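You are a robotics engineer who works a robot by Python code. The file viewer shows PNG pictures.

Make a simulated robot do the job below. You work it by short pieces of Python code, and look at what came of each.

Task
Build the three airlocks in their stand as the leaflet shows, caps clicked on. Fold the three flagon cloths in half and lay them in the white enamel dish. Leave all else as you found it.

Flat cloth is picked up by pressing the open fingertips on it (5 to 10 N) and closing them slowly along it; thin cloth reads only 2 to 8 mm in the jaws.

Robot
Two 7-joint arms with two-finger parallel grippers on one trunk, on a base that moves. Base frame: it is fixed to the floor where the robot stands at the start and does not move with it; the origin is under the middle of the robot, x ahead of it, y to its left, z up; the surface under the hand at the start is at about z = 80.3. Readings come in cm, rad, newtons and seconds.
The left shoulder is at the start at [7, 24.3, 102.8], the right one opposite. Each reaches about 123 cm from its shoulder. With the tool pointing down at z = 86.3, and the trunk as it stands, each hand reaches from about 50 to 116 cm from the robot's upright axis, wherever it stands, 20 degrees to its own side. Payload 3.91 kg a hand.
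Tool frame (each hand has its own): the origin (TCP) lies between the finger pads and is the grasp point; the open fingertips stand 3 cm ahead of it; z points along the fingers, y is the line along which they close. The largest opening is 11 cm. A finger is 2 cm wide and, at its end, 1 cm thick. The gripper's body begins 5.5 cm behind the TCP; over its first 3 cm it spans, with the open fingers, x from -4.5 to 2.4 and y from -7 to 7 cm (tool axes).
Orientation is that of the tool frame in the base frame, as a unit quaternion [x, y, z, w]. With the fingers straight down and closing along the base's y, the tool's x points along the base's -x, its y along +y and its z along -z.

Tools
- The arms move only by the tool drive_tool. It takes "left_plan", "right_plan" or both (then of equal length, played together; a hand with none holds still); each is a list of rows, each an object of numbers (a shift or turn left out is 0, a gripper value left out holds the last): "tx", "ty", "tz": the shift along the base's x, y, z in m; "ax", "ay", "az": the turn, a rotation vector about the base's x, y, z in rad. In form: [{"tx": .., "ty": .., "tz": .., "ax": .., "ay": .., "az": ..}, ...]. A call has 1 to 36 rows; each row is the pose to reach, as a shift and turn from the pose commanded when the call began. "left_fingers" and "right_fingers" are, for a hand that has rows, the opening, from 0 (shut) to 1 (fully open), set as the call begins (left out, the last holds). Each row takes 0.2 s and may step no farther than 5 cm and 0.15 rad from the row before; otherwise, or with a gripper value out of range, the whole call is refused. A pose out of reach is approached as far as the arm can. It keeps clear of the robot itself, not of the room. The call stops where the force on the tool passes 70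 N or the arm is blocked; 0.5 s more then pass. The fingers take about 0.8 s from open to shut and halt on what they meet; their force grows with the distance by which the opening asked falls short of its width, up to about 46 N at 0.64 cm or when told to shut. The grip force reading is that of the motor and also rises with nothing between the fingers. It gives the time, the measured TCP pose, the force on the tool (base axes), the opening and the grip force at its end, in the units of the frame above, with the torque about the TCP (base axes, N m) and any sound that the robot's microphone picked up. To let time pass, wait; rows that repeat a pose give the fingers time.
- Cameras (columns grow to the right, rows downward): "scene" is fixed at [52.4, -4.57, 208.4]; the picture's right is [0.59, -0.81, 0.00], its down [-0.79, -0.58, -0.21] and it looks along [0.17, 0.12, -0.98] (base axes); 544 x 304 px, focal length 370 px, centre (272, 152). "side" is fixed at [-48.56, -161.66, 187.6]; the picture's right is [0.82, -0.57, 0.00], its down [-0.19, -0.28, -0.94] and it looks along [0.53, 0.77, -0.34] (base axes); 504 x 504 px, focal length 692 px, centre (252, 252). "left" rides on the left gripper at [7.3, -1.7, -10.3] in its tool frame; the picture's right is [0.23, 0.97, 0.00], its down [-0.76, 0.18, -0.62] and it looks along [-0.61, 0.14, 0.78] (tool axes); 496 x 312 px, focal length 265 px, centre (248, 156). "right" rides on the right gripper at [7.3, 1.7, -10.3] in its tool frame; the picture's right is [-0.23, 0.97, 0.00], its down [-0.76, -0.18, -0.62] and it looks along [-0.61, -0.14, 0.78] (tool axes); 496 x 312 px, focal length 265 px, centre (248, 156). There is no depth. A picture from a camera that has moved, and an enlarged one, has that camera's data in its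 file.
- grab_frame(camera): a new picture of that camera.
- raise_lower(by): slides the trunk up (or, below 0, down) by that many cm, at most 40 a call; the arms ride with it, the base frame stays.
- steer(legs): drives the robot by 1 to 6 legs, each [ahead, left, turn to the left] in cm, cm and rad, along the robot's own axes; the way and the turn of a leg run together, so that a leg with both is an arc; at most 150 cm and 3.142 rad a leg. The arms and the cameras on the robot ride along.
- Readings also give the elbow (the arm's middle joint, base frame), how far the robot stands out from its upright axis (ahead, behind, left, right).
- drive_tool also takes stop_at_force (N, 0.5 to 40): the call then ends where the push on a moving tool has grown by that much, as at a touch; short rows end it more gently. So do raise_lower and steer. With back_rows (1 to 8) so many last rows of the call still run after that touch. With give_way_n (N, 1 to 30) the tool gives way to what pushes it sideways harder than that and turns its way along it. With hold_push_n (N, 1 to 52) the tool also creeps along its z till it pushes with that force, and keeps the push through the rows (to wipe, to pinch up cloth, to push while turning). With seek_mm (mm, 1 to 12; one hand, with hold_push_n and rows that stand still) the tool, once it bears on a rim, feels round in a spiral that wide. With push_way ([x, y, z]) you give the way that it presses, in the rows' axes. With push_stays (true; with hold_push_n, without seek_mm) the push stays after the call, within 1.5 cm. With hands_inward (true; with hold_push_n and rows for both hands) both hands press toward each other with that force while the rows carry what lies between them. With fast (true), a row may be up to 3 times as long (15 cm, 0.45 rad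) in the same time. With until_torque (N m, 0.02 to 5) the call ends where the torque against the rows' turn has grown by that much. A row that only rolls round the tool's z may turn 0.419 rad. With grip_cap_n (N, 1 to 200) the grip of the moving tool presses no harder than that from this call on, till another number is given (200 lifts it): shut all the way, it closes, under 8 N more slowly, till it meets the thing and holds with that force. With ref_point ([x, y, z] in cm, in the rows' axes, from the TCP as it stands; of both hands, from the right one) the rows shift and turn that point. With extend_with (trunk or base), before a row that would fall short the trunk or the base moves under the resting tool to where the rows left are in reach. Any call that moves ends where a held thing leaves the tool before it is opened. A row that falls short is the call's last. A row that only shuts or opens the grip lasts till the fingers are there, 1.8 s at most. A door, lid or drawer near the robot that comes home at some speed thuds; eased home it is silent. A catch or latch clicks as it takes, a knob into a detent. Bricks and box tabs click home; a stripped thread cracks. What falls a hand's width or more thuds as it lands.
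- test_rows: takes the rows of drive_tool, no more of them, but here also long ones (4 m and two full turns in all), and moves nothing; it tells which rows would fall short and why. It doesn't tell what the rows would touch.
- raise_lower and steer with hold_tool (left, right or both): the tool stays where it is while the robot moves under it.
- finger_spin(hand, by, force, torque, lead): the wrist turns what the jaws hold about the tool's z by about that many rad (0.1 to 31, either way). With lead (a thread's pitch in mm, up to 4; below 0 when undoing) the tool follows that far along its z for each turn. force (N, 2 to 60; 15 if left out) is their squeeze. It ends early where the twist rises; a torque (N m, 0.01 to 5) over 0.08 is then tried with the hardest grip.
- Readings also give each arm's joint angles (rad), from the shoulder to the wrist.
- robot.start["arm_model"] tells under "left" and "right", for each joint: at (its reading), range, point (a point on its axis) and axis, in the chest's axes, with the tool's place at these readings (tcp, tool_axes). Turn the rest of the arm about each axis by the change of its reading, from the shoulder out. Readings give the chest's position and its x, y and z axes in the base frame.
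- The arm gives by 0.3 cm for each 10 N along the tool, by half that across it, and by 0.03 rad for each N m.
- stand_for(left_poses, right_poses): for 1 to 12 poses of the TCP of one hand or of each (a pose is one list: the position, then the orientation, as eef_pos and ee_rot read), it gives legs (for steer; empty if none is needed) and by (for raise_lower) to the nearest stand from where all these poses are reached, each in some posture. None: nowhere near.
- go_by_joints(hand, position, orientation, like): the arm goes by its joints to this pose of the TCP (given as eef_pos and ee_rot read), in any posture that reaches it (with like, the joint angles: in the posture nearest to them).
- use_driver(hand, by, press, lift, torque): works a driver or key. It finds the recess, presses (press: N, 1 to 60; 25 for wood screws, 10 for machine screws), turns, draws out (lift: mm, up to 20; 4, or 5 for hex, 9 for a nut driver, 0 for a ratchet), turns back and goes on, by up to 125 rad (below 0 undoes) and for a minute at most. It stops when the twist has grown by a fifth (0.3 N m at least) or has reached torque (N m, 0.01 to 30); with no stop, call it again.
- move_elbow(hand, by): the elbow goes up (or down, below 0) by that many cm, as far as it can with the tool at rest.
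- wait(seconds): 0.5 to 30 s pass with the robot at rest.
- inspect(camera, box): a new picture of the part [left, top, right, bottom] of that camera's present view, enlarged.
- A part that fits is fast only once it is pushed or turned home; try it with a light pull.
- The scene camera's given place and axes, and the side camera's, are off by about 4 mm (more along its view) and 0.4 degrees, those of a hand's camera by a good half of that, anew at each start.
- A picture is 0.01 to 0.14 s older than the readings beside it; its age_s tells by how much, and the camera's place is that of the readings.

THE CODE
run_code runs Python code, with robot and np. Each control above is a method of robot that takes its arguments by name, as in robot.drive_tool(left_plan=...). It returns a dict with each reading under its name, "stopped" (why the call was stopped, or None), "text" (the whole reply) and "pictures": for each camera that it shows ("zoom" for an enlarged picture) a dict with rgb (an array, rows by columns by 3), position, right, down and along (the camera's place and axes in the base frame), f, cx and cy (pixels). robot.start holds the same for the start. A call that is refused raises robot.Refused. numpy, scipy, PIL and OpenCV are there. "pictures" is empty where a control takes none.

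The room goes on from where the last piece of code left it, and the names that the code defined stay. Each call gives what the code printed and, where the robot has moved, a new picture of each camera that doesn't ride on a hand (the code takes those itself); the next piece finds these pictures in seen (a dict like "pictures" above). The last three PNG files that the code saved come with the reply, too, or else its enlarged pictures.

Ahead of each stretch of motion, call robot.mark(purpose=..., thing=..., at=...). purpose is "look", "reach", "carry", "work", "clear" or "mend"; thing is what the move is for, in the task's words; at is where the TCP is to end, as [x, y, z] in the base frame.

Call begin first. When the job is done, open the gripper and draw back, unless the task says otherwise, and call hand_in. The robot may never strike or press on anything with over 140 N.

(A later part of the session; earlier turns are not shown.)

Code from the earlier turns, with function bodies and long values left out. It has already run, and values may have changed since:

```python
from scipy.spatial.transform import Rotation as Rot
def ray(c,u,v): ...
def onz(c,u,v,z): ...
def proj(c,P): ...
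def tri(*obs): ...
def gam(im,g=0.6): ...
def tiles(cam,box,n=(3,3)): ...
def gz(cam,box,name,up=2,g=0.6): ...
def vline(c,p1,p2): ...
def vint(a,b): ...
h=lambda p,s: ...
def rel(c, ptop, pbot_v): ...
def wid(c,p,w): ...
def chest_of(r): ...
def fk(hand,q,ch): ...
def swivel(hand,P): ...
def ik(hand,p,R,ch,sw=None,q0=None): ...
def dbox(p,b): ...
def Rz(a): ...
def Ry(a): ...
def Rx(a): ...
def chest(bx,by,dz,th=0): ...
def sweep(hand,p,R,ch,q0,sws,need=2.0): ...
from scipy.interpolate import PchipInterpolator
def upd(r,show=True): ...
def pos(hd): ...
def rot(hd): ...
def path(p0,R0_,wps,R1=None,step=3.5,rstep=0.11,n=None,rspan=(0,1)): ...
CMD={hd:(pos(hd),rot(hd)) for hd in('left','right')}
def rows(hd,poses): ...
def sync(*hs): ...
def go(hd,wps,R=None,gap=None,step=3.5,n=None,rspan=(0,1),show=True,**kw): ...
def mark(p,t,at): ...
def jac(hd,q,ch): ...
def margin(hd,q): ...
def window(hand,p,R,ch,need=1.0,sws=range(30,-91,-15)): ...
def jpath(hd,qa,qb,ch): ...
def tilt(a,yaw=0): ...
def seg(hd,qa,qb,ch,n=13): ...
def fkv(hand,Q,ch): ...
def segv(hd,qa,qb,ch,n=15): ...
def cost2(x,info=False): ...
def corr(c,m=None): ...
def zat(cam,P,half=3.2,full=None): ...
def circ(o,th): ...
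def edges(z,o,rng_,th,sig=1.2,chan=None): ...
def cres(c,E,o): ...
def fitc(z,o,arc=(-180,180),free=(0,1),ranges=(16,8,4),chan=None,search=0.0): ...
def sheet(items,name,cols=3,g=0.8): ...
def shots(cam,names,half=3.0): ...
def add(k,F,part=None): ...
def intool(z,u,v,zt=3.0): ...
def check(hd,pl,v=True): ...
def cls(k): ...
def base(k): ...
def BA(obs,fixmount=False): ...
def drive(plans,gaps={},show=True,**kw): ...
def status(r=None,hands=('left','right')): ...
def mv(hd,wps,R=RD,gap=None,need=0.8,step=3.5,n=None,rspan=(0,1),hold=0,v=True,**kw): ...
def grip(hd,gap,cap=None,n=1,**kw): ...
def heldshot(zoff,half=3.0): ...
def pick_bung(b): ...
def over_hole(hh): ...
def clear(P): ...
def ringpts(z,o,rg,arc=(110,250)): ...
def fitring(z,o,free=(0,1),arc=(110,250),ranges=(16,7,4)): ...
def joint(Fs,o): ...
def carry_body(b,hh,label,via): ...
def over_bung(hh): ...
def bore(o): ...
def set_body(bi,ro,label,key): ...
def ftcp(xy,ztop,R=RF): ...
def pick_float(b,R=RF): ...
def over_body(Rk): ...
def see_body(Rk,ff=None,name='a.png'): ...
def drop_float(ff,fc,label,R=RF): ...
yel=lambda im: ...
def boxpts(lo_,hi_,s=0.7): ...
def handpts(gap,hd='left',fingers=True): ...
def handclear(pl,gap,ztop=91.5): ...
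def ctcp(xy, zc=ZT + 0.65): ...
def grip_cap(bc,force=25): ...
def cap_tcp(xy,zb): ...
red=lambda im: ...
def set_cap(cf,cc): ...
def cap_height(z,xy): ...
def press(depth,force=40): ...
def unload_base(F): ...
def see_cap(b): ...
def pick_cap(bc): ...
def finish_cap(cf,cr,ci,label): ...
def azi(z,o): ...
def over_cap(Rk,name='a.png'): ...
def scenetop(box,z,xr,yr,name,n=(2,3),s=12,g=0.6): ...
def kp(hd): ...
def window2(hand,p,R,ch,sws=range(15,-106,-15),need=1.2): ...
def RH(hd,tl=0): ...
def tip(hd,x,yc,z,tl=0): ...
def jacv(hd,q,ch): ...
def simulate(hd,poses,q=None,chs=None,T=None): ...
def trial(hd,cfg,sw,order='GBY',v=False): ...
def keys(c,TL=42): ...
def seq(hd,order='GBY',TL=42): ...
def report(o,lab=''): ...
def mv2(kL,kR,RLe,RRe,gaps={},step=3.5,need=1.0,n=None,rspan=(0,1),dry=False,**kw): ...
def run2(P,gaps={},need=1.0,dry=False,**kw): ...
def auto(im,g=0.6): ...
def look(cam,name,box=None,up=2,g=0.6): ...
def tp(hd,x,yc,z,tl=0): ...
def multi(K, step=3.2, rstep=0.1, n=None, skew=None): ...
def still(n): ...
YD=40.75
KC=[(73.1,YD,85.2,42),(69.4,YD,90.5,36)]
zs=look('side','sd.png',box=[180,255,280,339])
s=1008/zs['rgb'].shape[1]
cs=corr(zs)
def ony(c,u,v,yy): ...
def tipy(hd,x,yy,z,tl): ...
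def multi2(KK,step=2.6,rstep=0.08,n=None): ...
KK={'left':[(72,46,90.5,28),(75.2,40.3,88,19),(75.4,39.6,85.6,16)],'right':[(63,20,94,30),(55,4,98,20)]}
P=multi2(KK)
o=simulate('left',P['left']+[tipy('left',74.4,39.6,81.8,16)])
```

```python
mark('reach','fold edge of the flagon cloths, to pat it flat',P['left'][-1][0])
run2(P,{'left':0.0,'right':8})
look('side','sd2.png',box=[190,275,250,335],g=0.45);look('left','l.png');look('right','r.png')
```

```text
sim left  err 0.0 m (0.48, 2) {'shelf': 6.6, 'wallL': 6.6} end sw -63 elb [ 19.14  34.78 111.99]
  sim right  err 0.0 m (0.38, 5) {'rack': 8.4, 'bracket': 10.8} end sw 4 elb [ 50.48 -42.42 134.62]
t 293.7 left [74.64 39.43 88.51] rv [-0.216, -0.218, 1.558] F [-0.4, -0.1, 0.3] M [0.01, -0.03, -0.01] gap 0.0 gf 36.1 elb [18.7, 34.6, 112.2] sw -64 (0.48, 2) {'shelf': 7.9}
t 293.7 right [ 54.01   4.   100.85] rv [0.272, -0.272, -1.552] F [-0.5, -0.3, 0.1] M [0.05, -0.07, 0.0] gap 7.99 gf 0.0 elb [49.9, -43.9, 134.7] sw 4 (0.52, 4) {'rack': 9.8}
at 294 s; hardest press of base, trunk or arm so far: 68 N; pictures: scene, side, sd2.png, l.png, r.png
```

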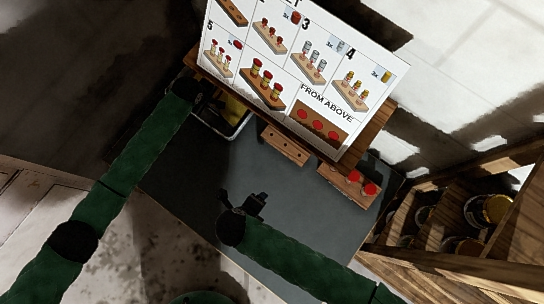

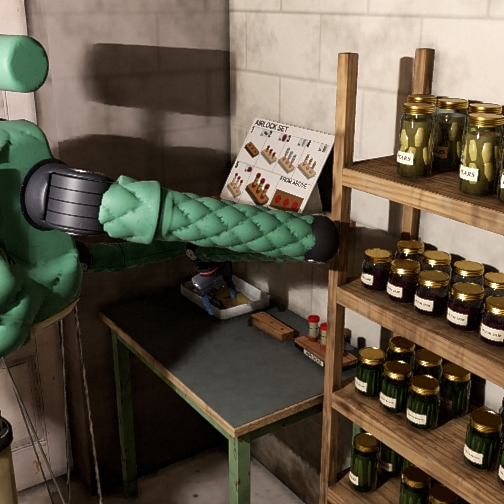

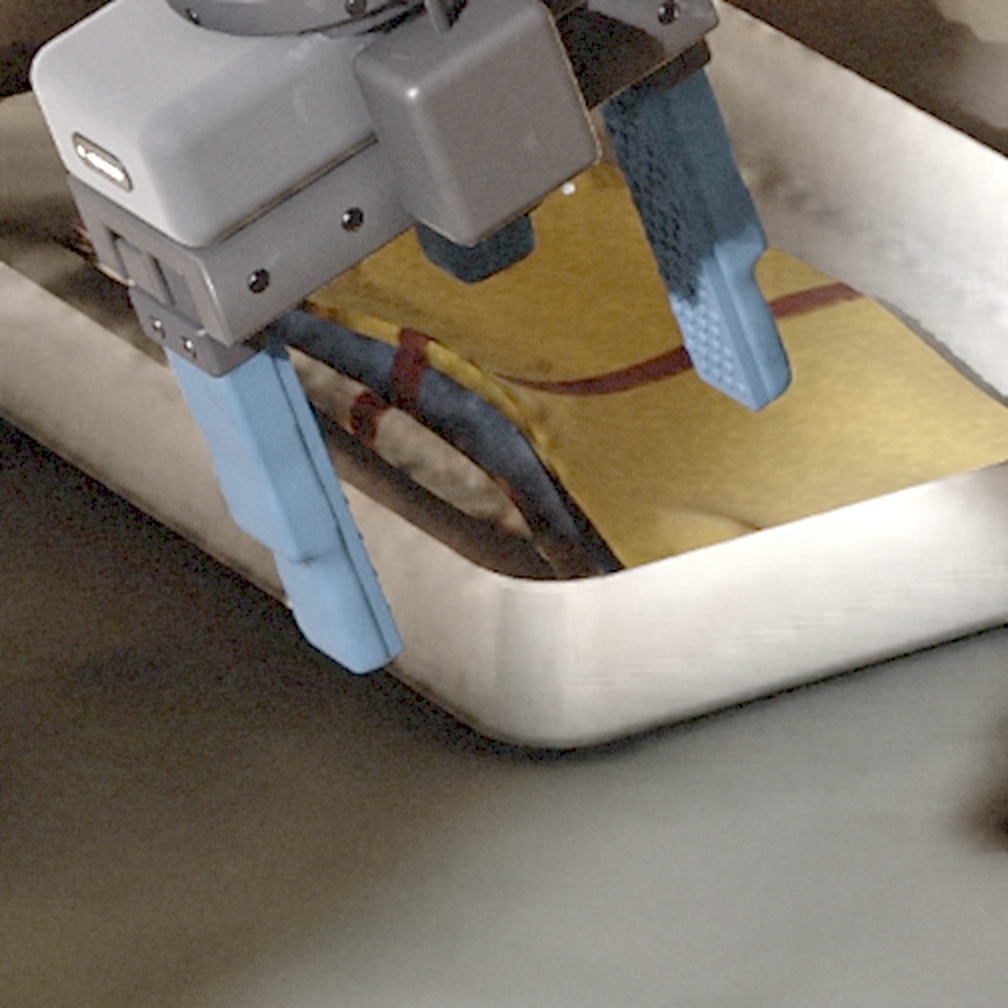

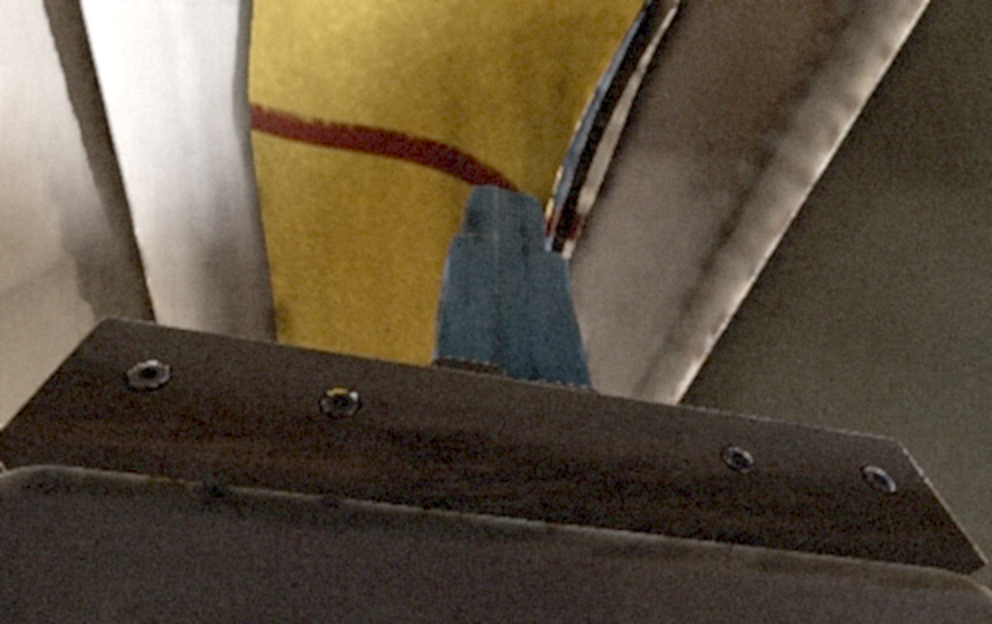

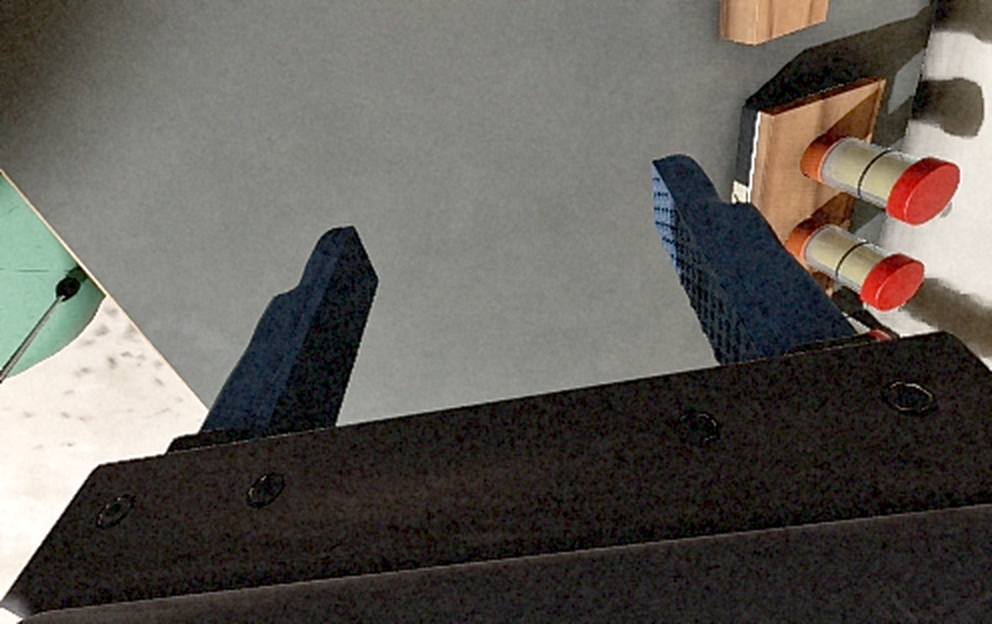

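```python
zl=look('left',None);cl=corr(zl)
for uv in [(548,205),(560,160),(590,95)]: print([np.round(onz(cl,uv[0]/2,uv[1]/2,z),1) for z in(84.3,83.5)])
ks=[(75.2,84.9),(75.0,84.2),(74.7,83.5),(74.4,82.9),(74.2,82.4),(74.1,82.0),(74.1,81.7),(74.1,81.45)]
Pp=[tipy('left',x,39.6,z,16) for x,z in ks]
mark('work','pat the fold of the flagon cloths flat',Pp[-2][0])
r=drive({'left':Pp},stop_at_force=3.0);print(r['stopped'],pos('left')+3*rot('left')[:,2])
look('side','sd2.png',box=[190,275,250,335],g=0.45);look('left','l.png');look('scene','sc.png',box=[160,60,260,150],g=0.5)
```

```text
[array([74.4, 39.3, 84.3]), array([74.4, 39.6, 83.5])]
[array([74.4, 37.8, 84.3]), array([74.5, 38.1, 83.5])]
[array([74.2, 35.9, 84.3]), array([74.2, 36.1, 83.5])]
t 296.1 left [73.29 39.66 84.32] rv [-0.216, -0.218, 1.558] F [-0.2, -0.1, 0.7] M [-0.03, -0.03, -0.01] gap 0.0 gf 35.4 elb [17.8, 34.4, 111.2] sw -63 (0.48, 2) {'shelf': 12.3}
None [74.11 39.66 81.43]
at 296 s; hardest press of base, trunk or arm so far: 68 N; pictures: scene, side, sd2.png, l.png, sc.png
```

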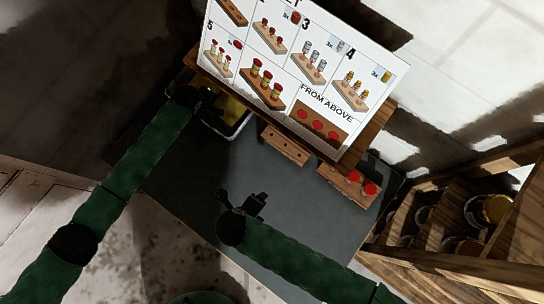

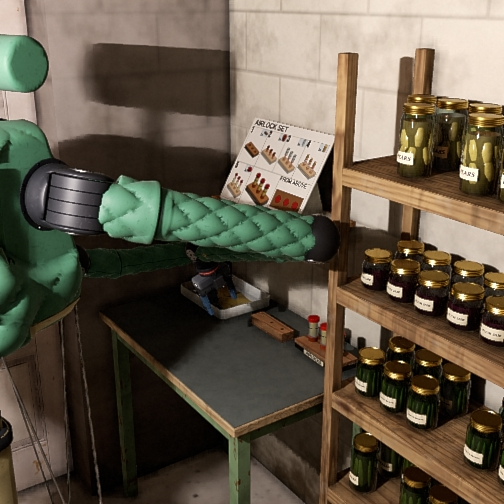

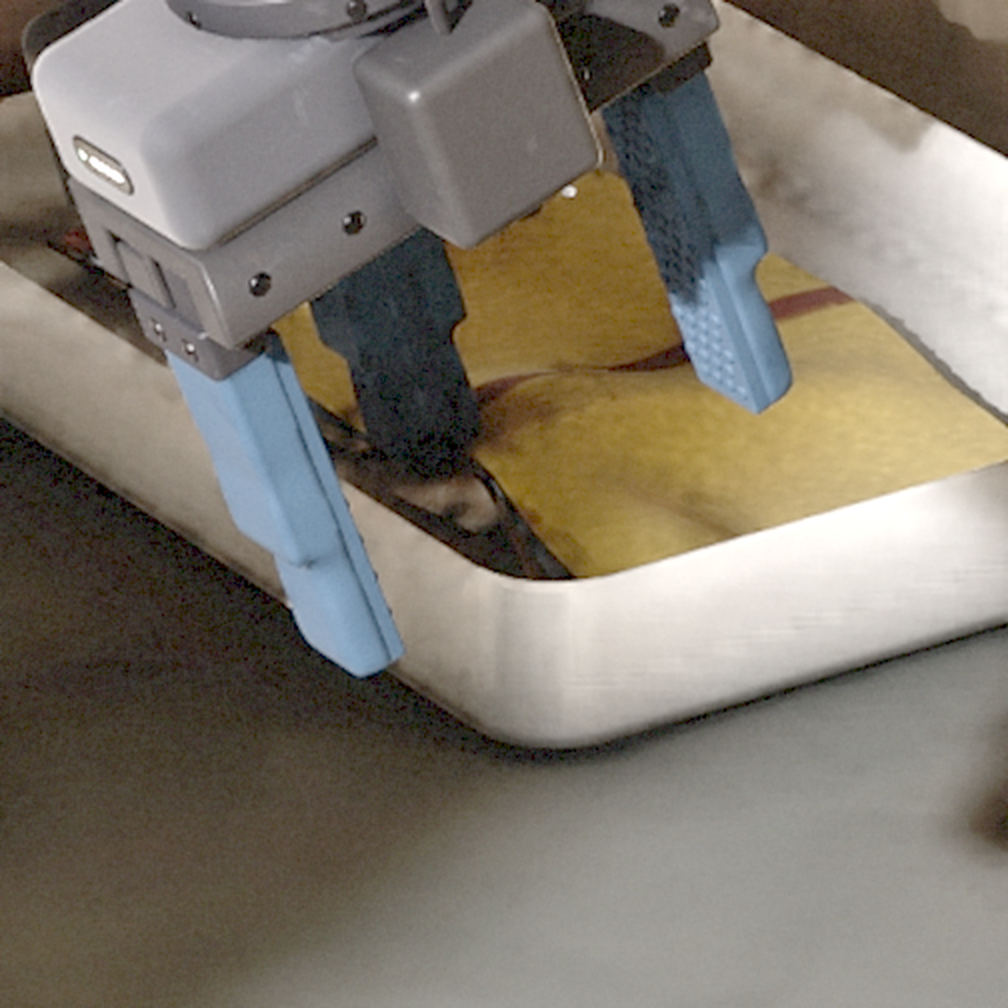

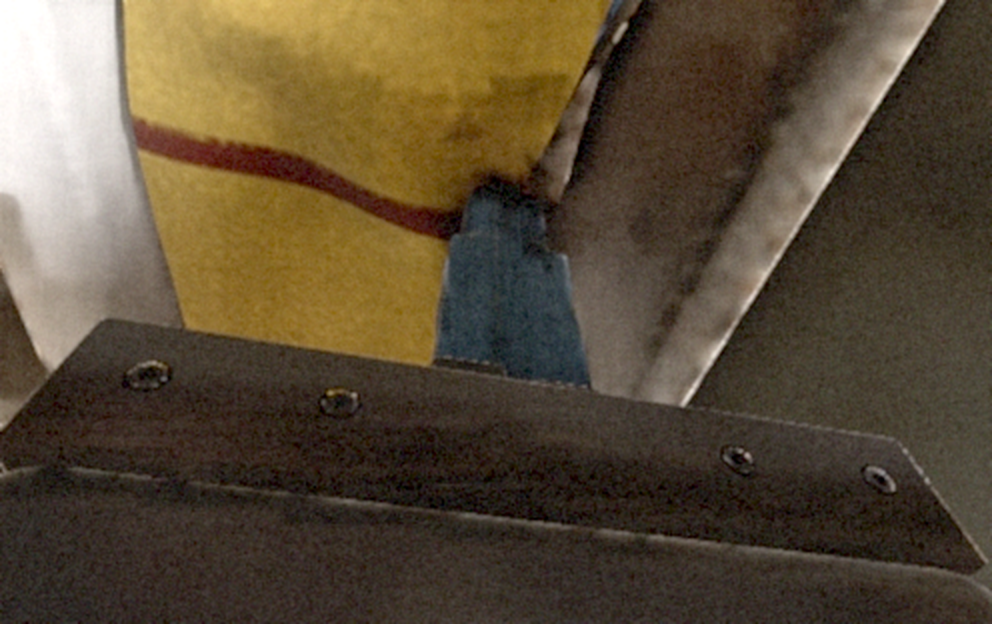

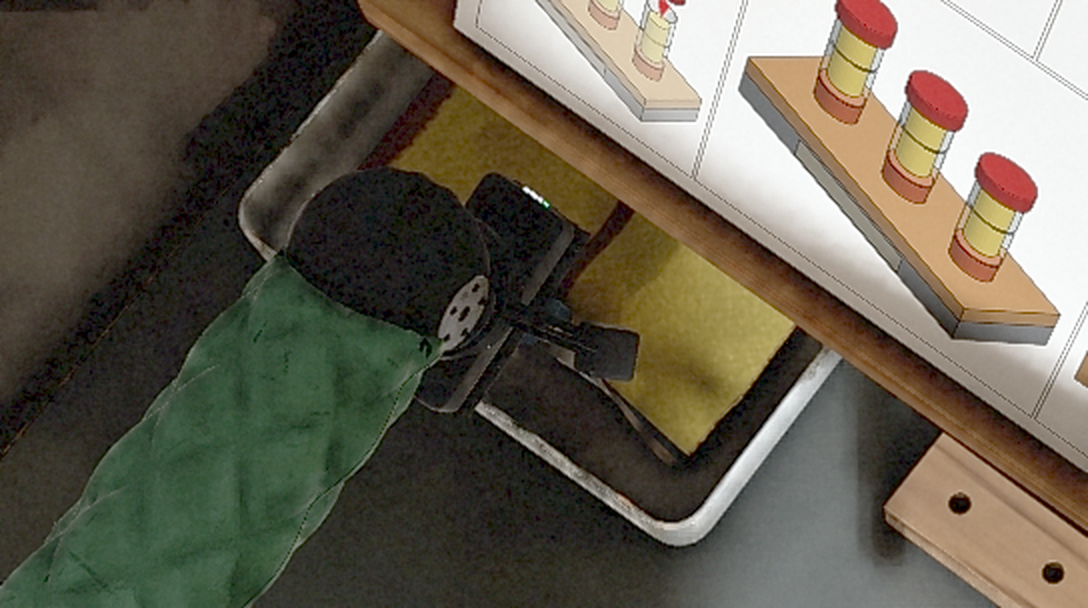

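```python
mark('clear','flagon cloths in the white enamel dish',tipy('left',54,40,98,20)[0])
run2({'left':[tipy('left',x,39.6,z,16) for x,z in [(74.1,82.0),(74.0,83.2),(73.8,85.0),(73.2,87.2),(72.2,89.5)]]})
look('left','l.png')
run2(multi2({'left':[(66,39.8,94,18),(54,40,98,20)]},step=3),{'left':8})
look('side','sd2.png',box=[180,255,280,339],g=0.5);look('scene','sc.png',box=[160,60,260,150],g=0.5);
```

```text
sim left  err 0.0 m (0.48, 2) {'shelf': 6.0, 'leaflet': 7.9} end sw -63 elb [ 15.67  36.66 109.77]
t 298.4 left [71.27 39.8  92.32] rv [-0.216, -0.218, 1.558] F [-0.3, -0.3, 0.0] M [0.05, -0.03, 0.0] gap 0.0 gf 35.6 elb [15.0, 37.2, 110.0] sw -62 (0.55, 2) {'shelf': 5.9}
  sim left  err 0.0 m (0.39, 6) {'shelf': 6.1, 'leaflet': 8.1} end sw -59 elb [ -1.14  43.1  102.99]
t 300.7 left [ 53.    39.98 100.9 ] rv [-0.274, -0.277, 1.553] F [-0.6, 0.1, 0.0] M [-0.01, -0.08, -0.01] gap 7.96 gf 0.0 elb [-1.7, 43.0, 103.1] sw -59 (0.4, 6) {'wallL': 14.2}
at 301 s; hardest press of base, trunk or arm so far: 68 N; pictures: scene, side, l.png, sd2.png, sc.png
```

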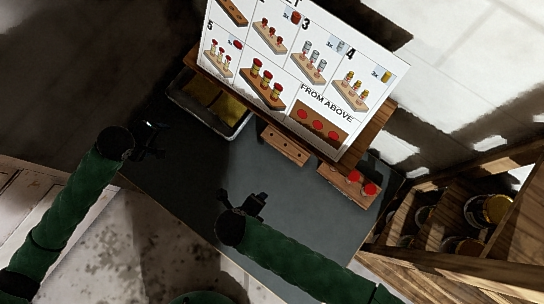

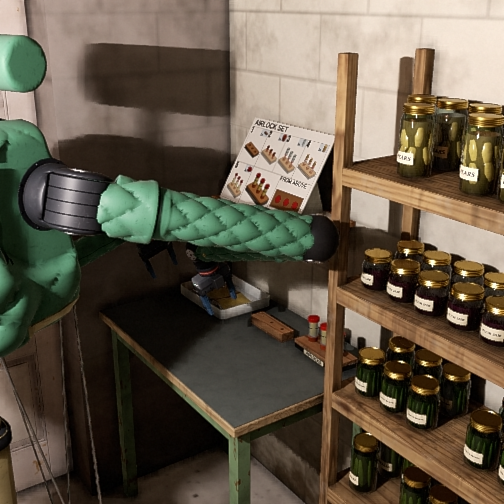

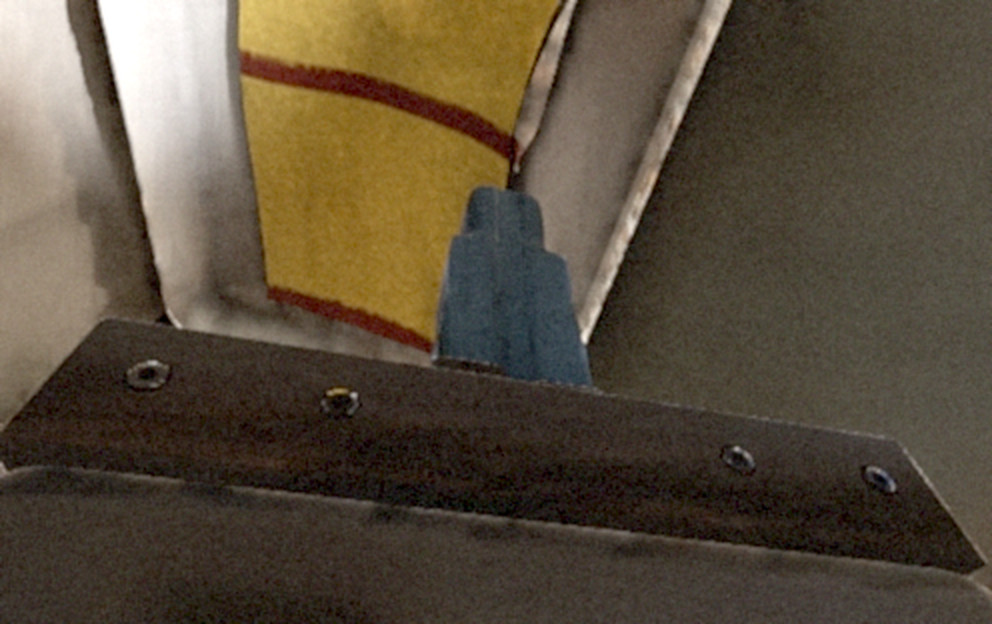

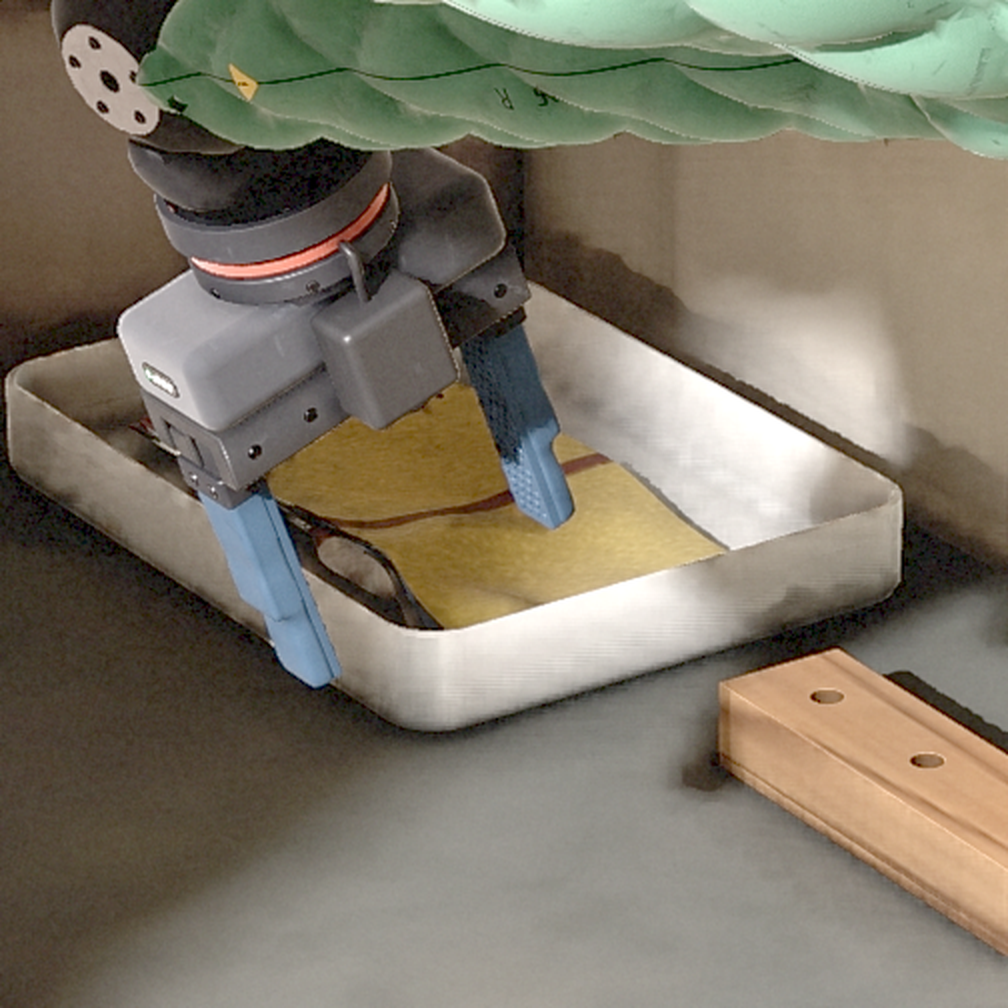

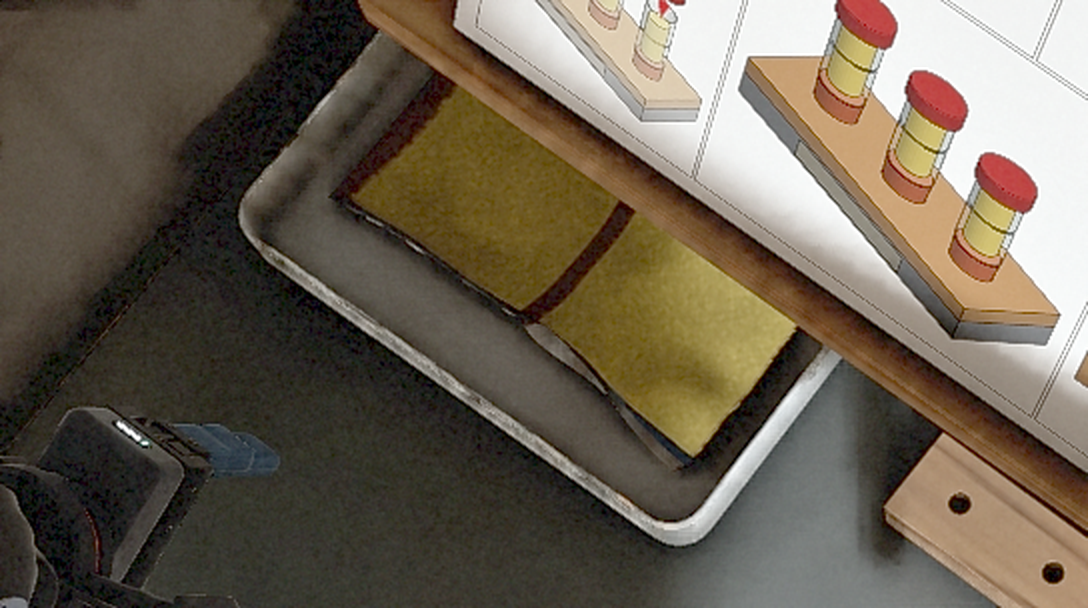

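```python
zs=look('side',None,box=[180,255,280,339]);cs=corr(zs);s=2
for n,(u,v,yy) in dict(fold=(312,517,41),bump=(372,543,36.8),mid=(400,520,41),hem=(608,457,41)).items(): print(n,np.round(ony(cs,u/s,v/s,yy),1))
look('left','l.png');look('side','air.png',box=[275,295,359,379]);look('scene','air2.png',box=[250,110,420,240]);
```

```text
fold [72.5 41.  83.6]
bump [72.5 36.8 84.1]
mid [76.3 41.  82.5]
hem [85.6 41.  82.8]
at 301 s; hardest press of base, trunk or arm so far: 68 N; pictures: l.png, air.png, air2.png
```

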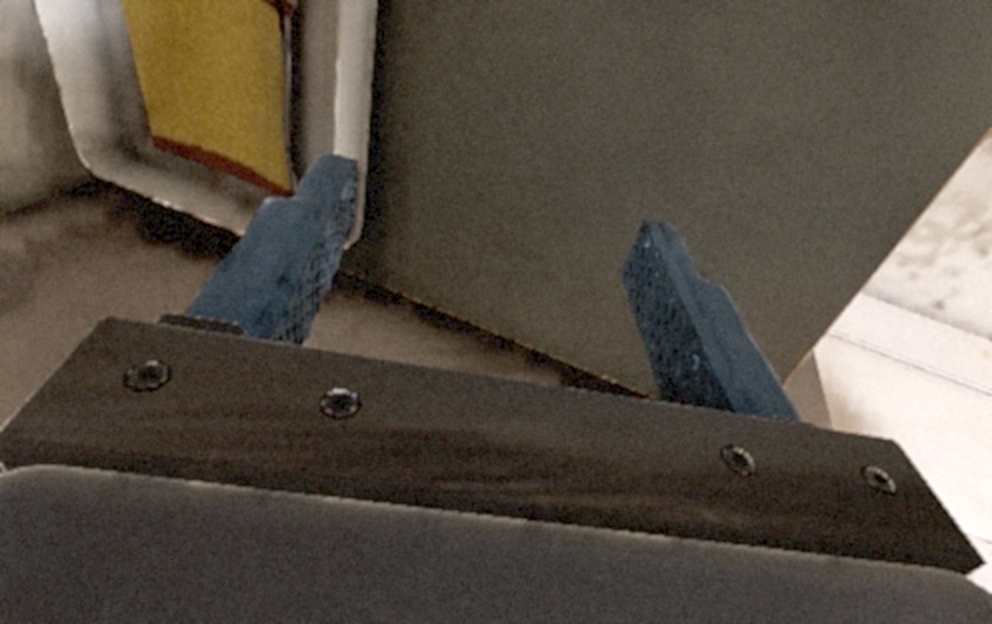

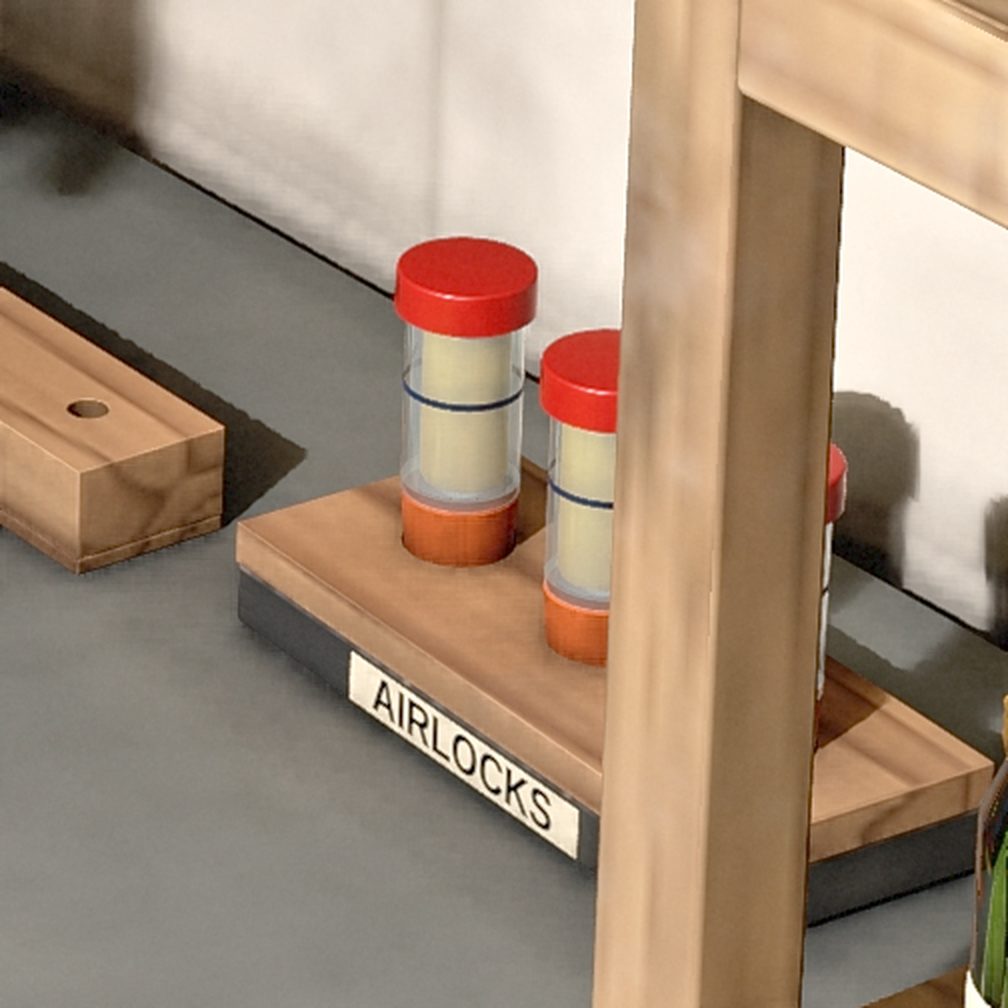

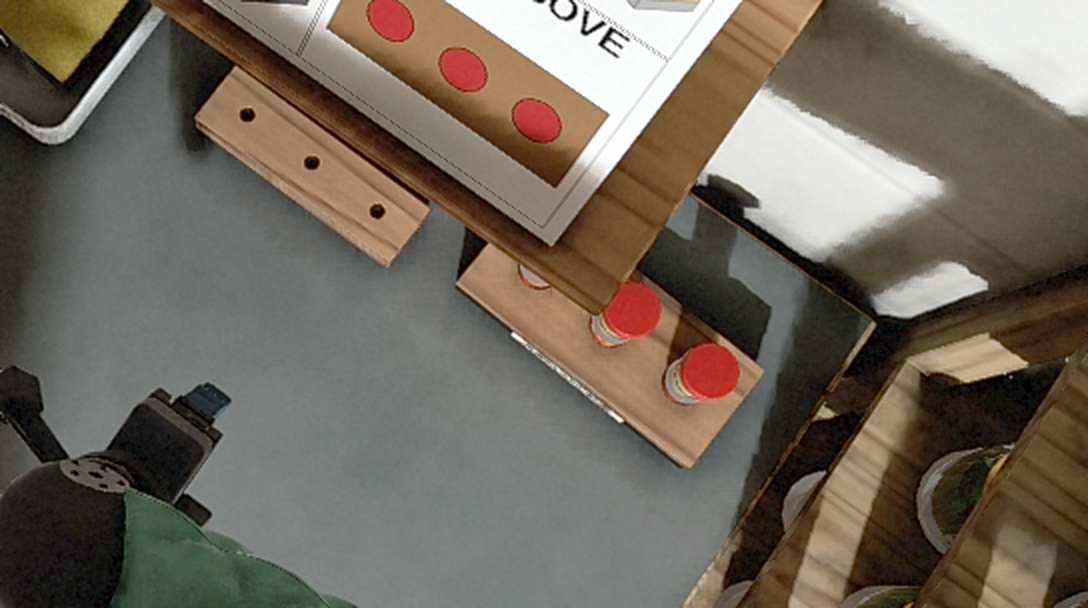

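Request:
hand_in()

```text
Handed in.
```

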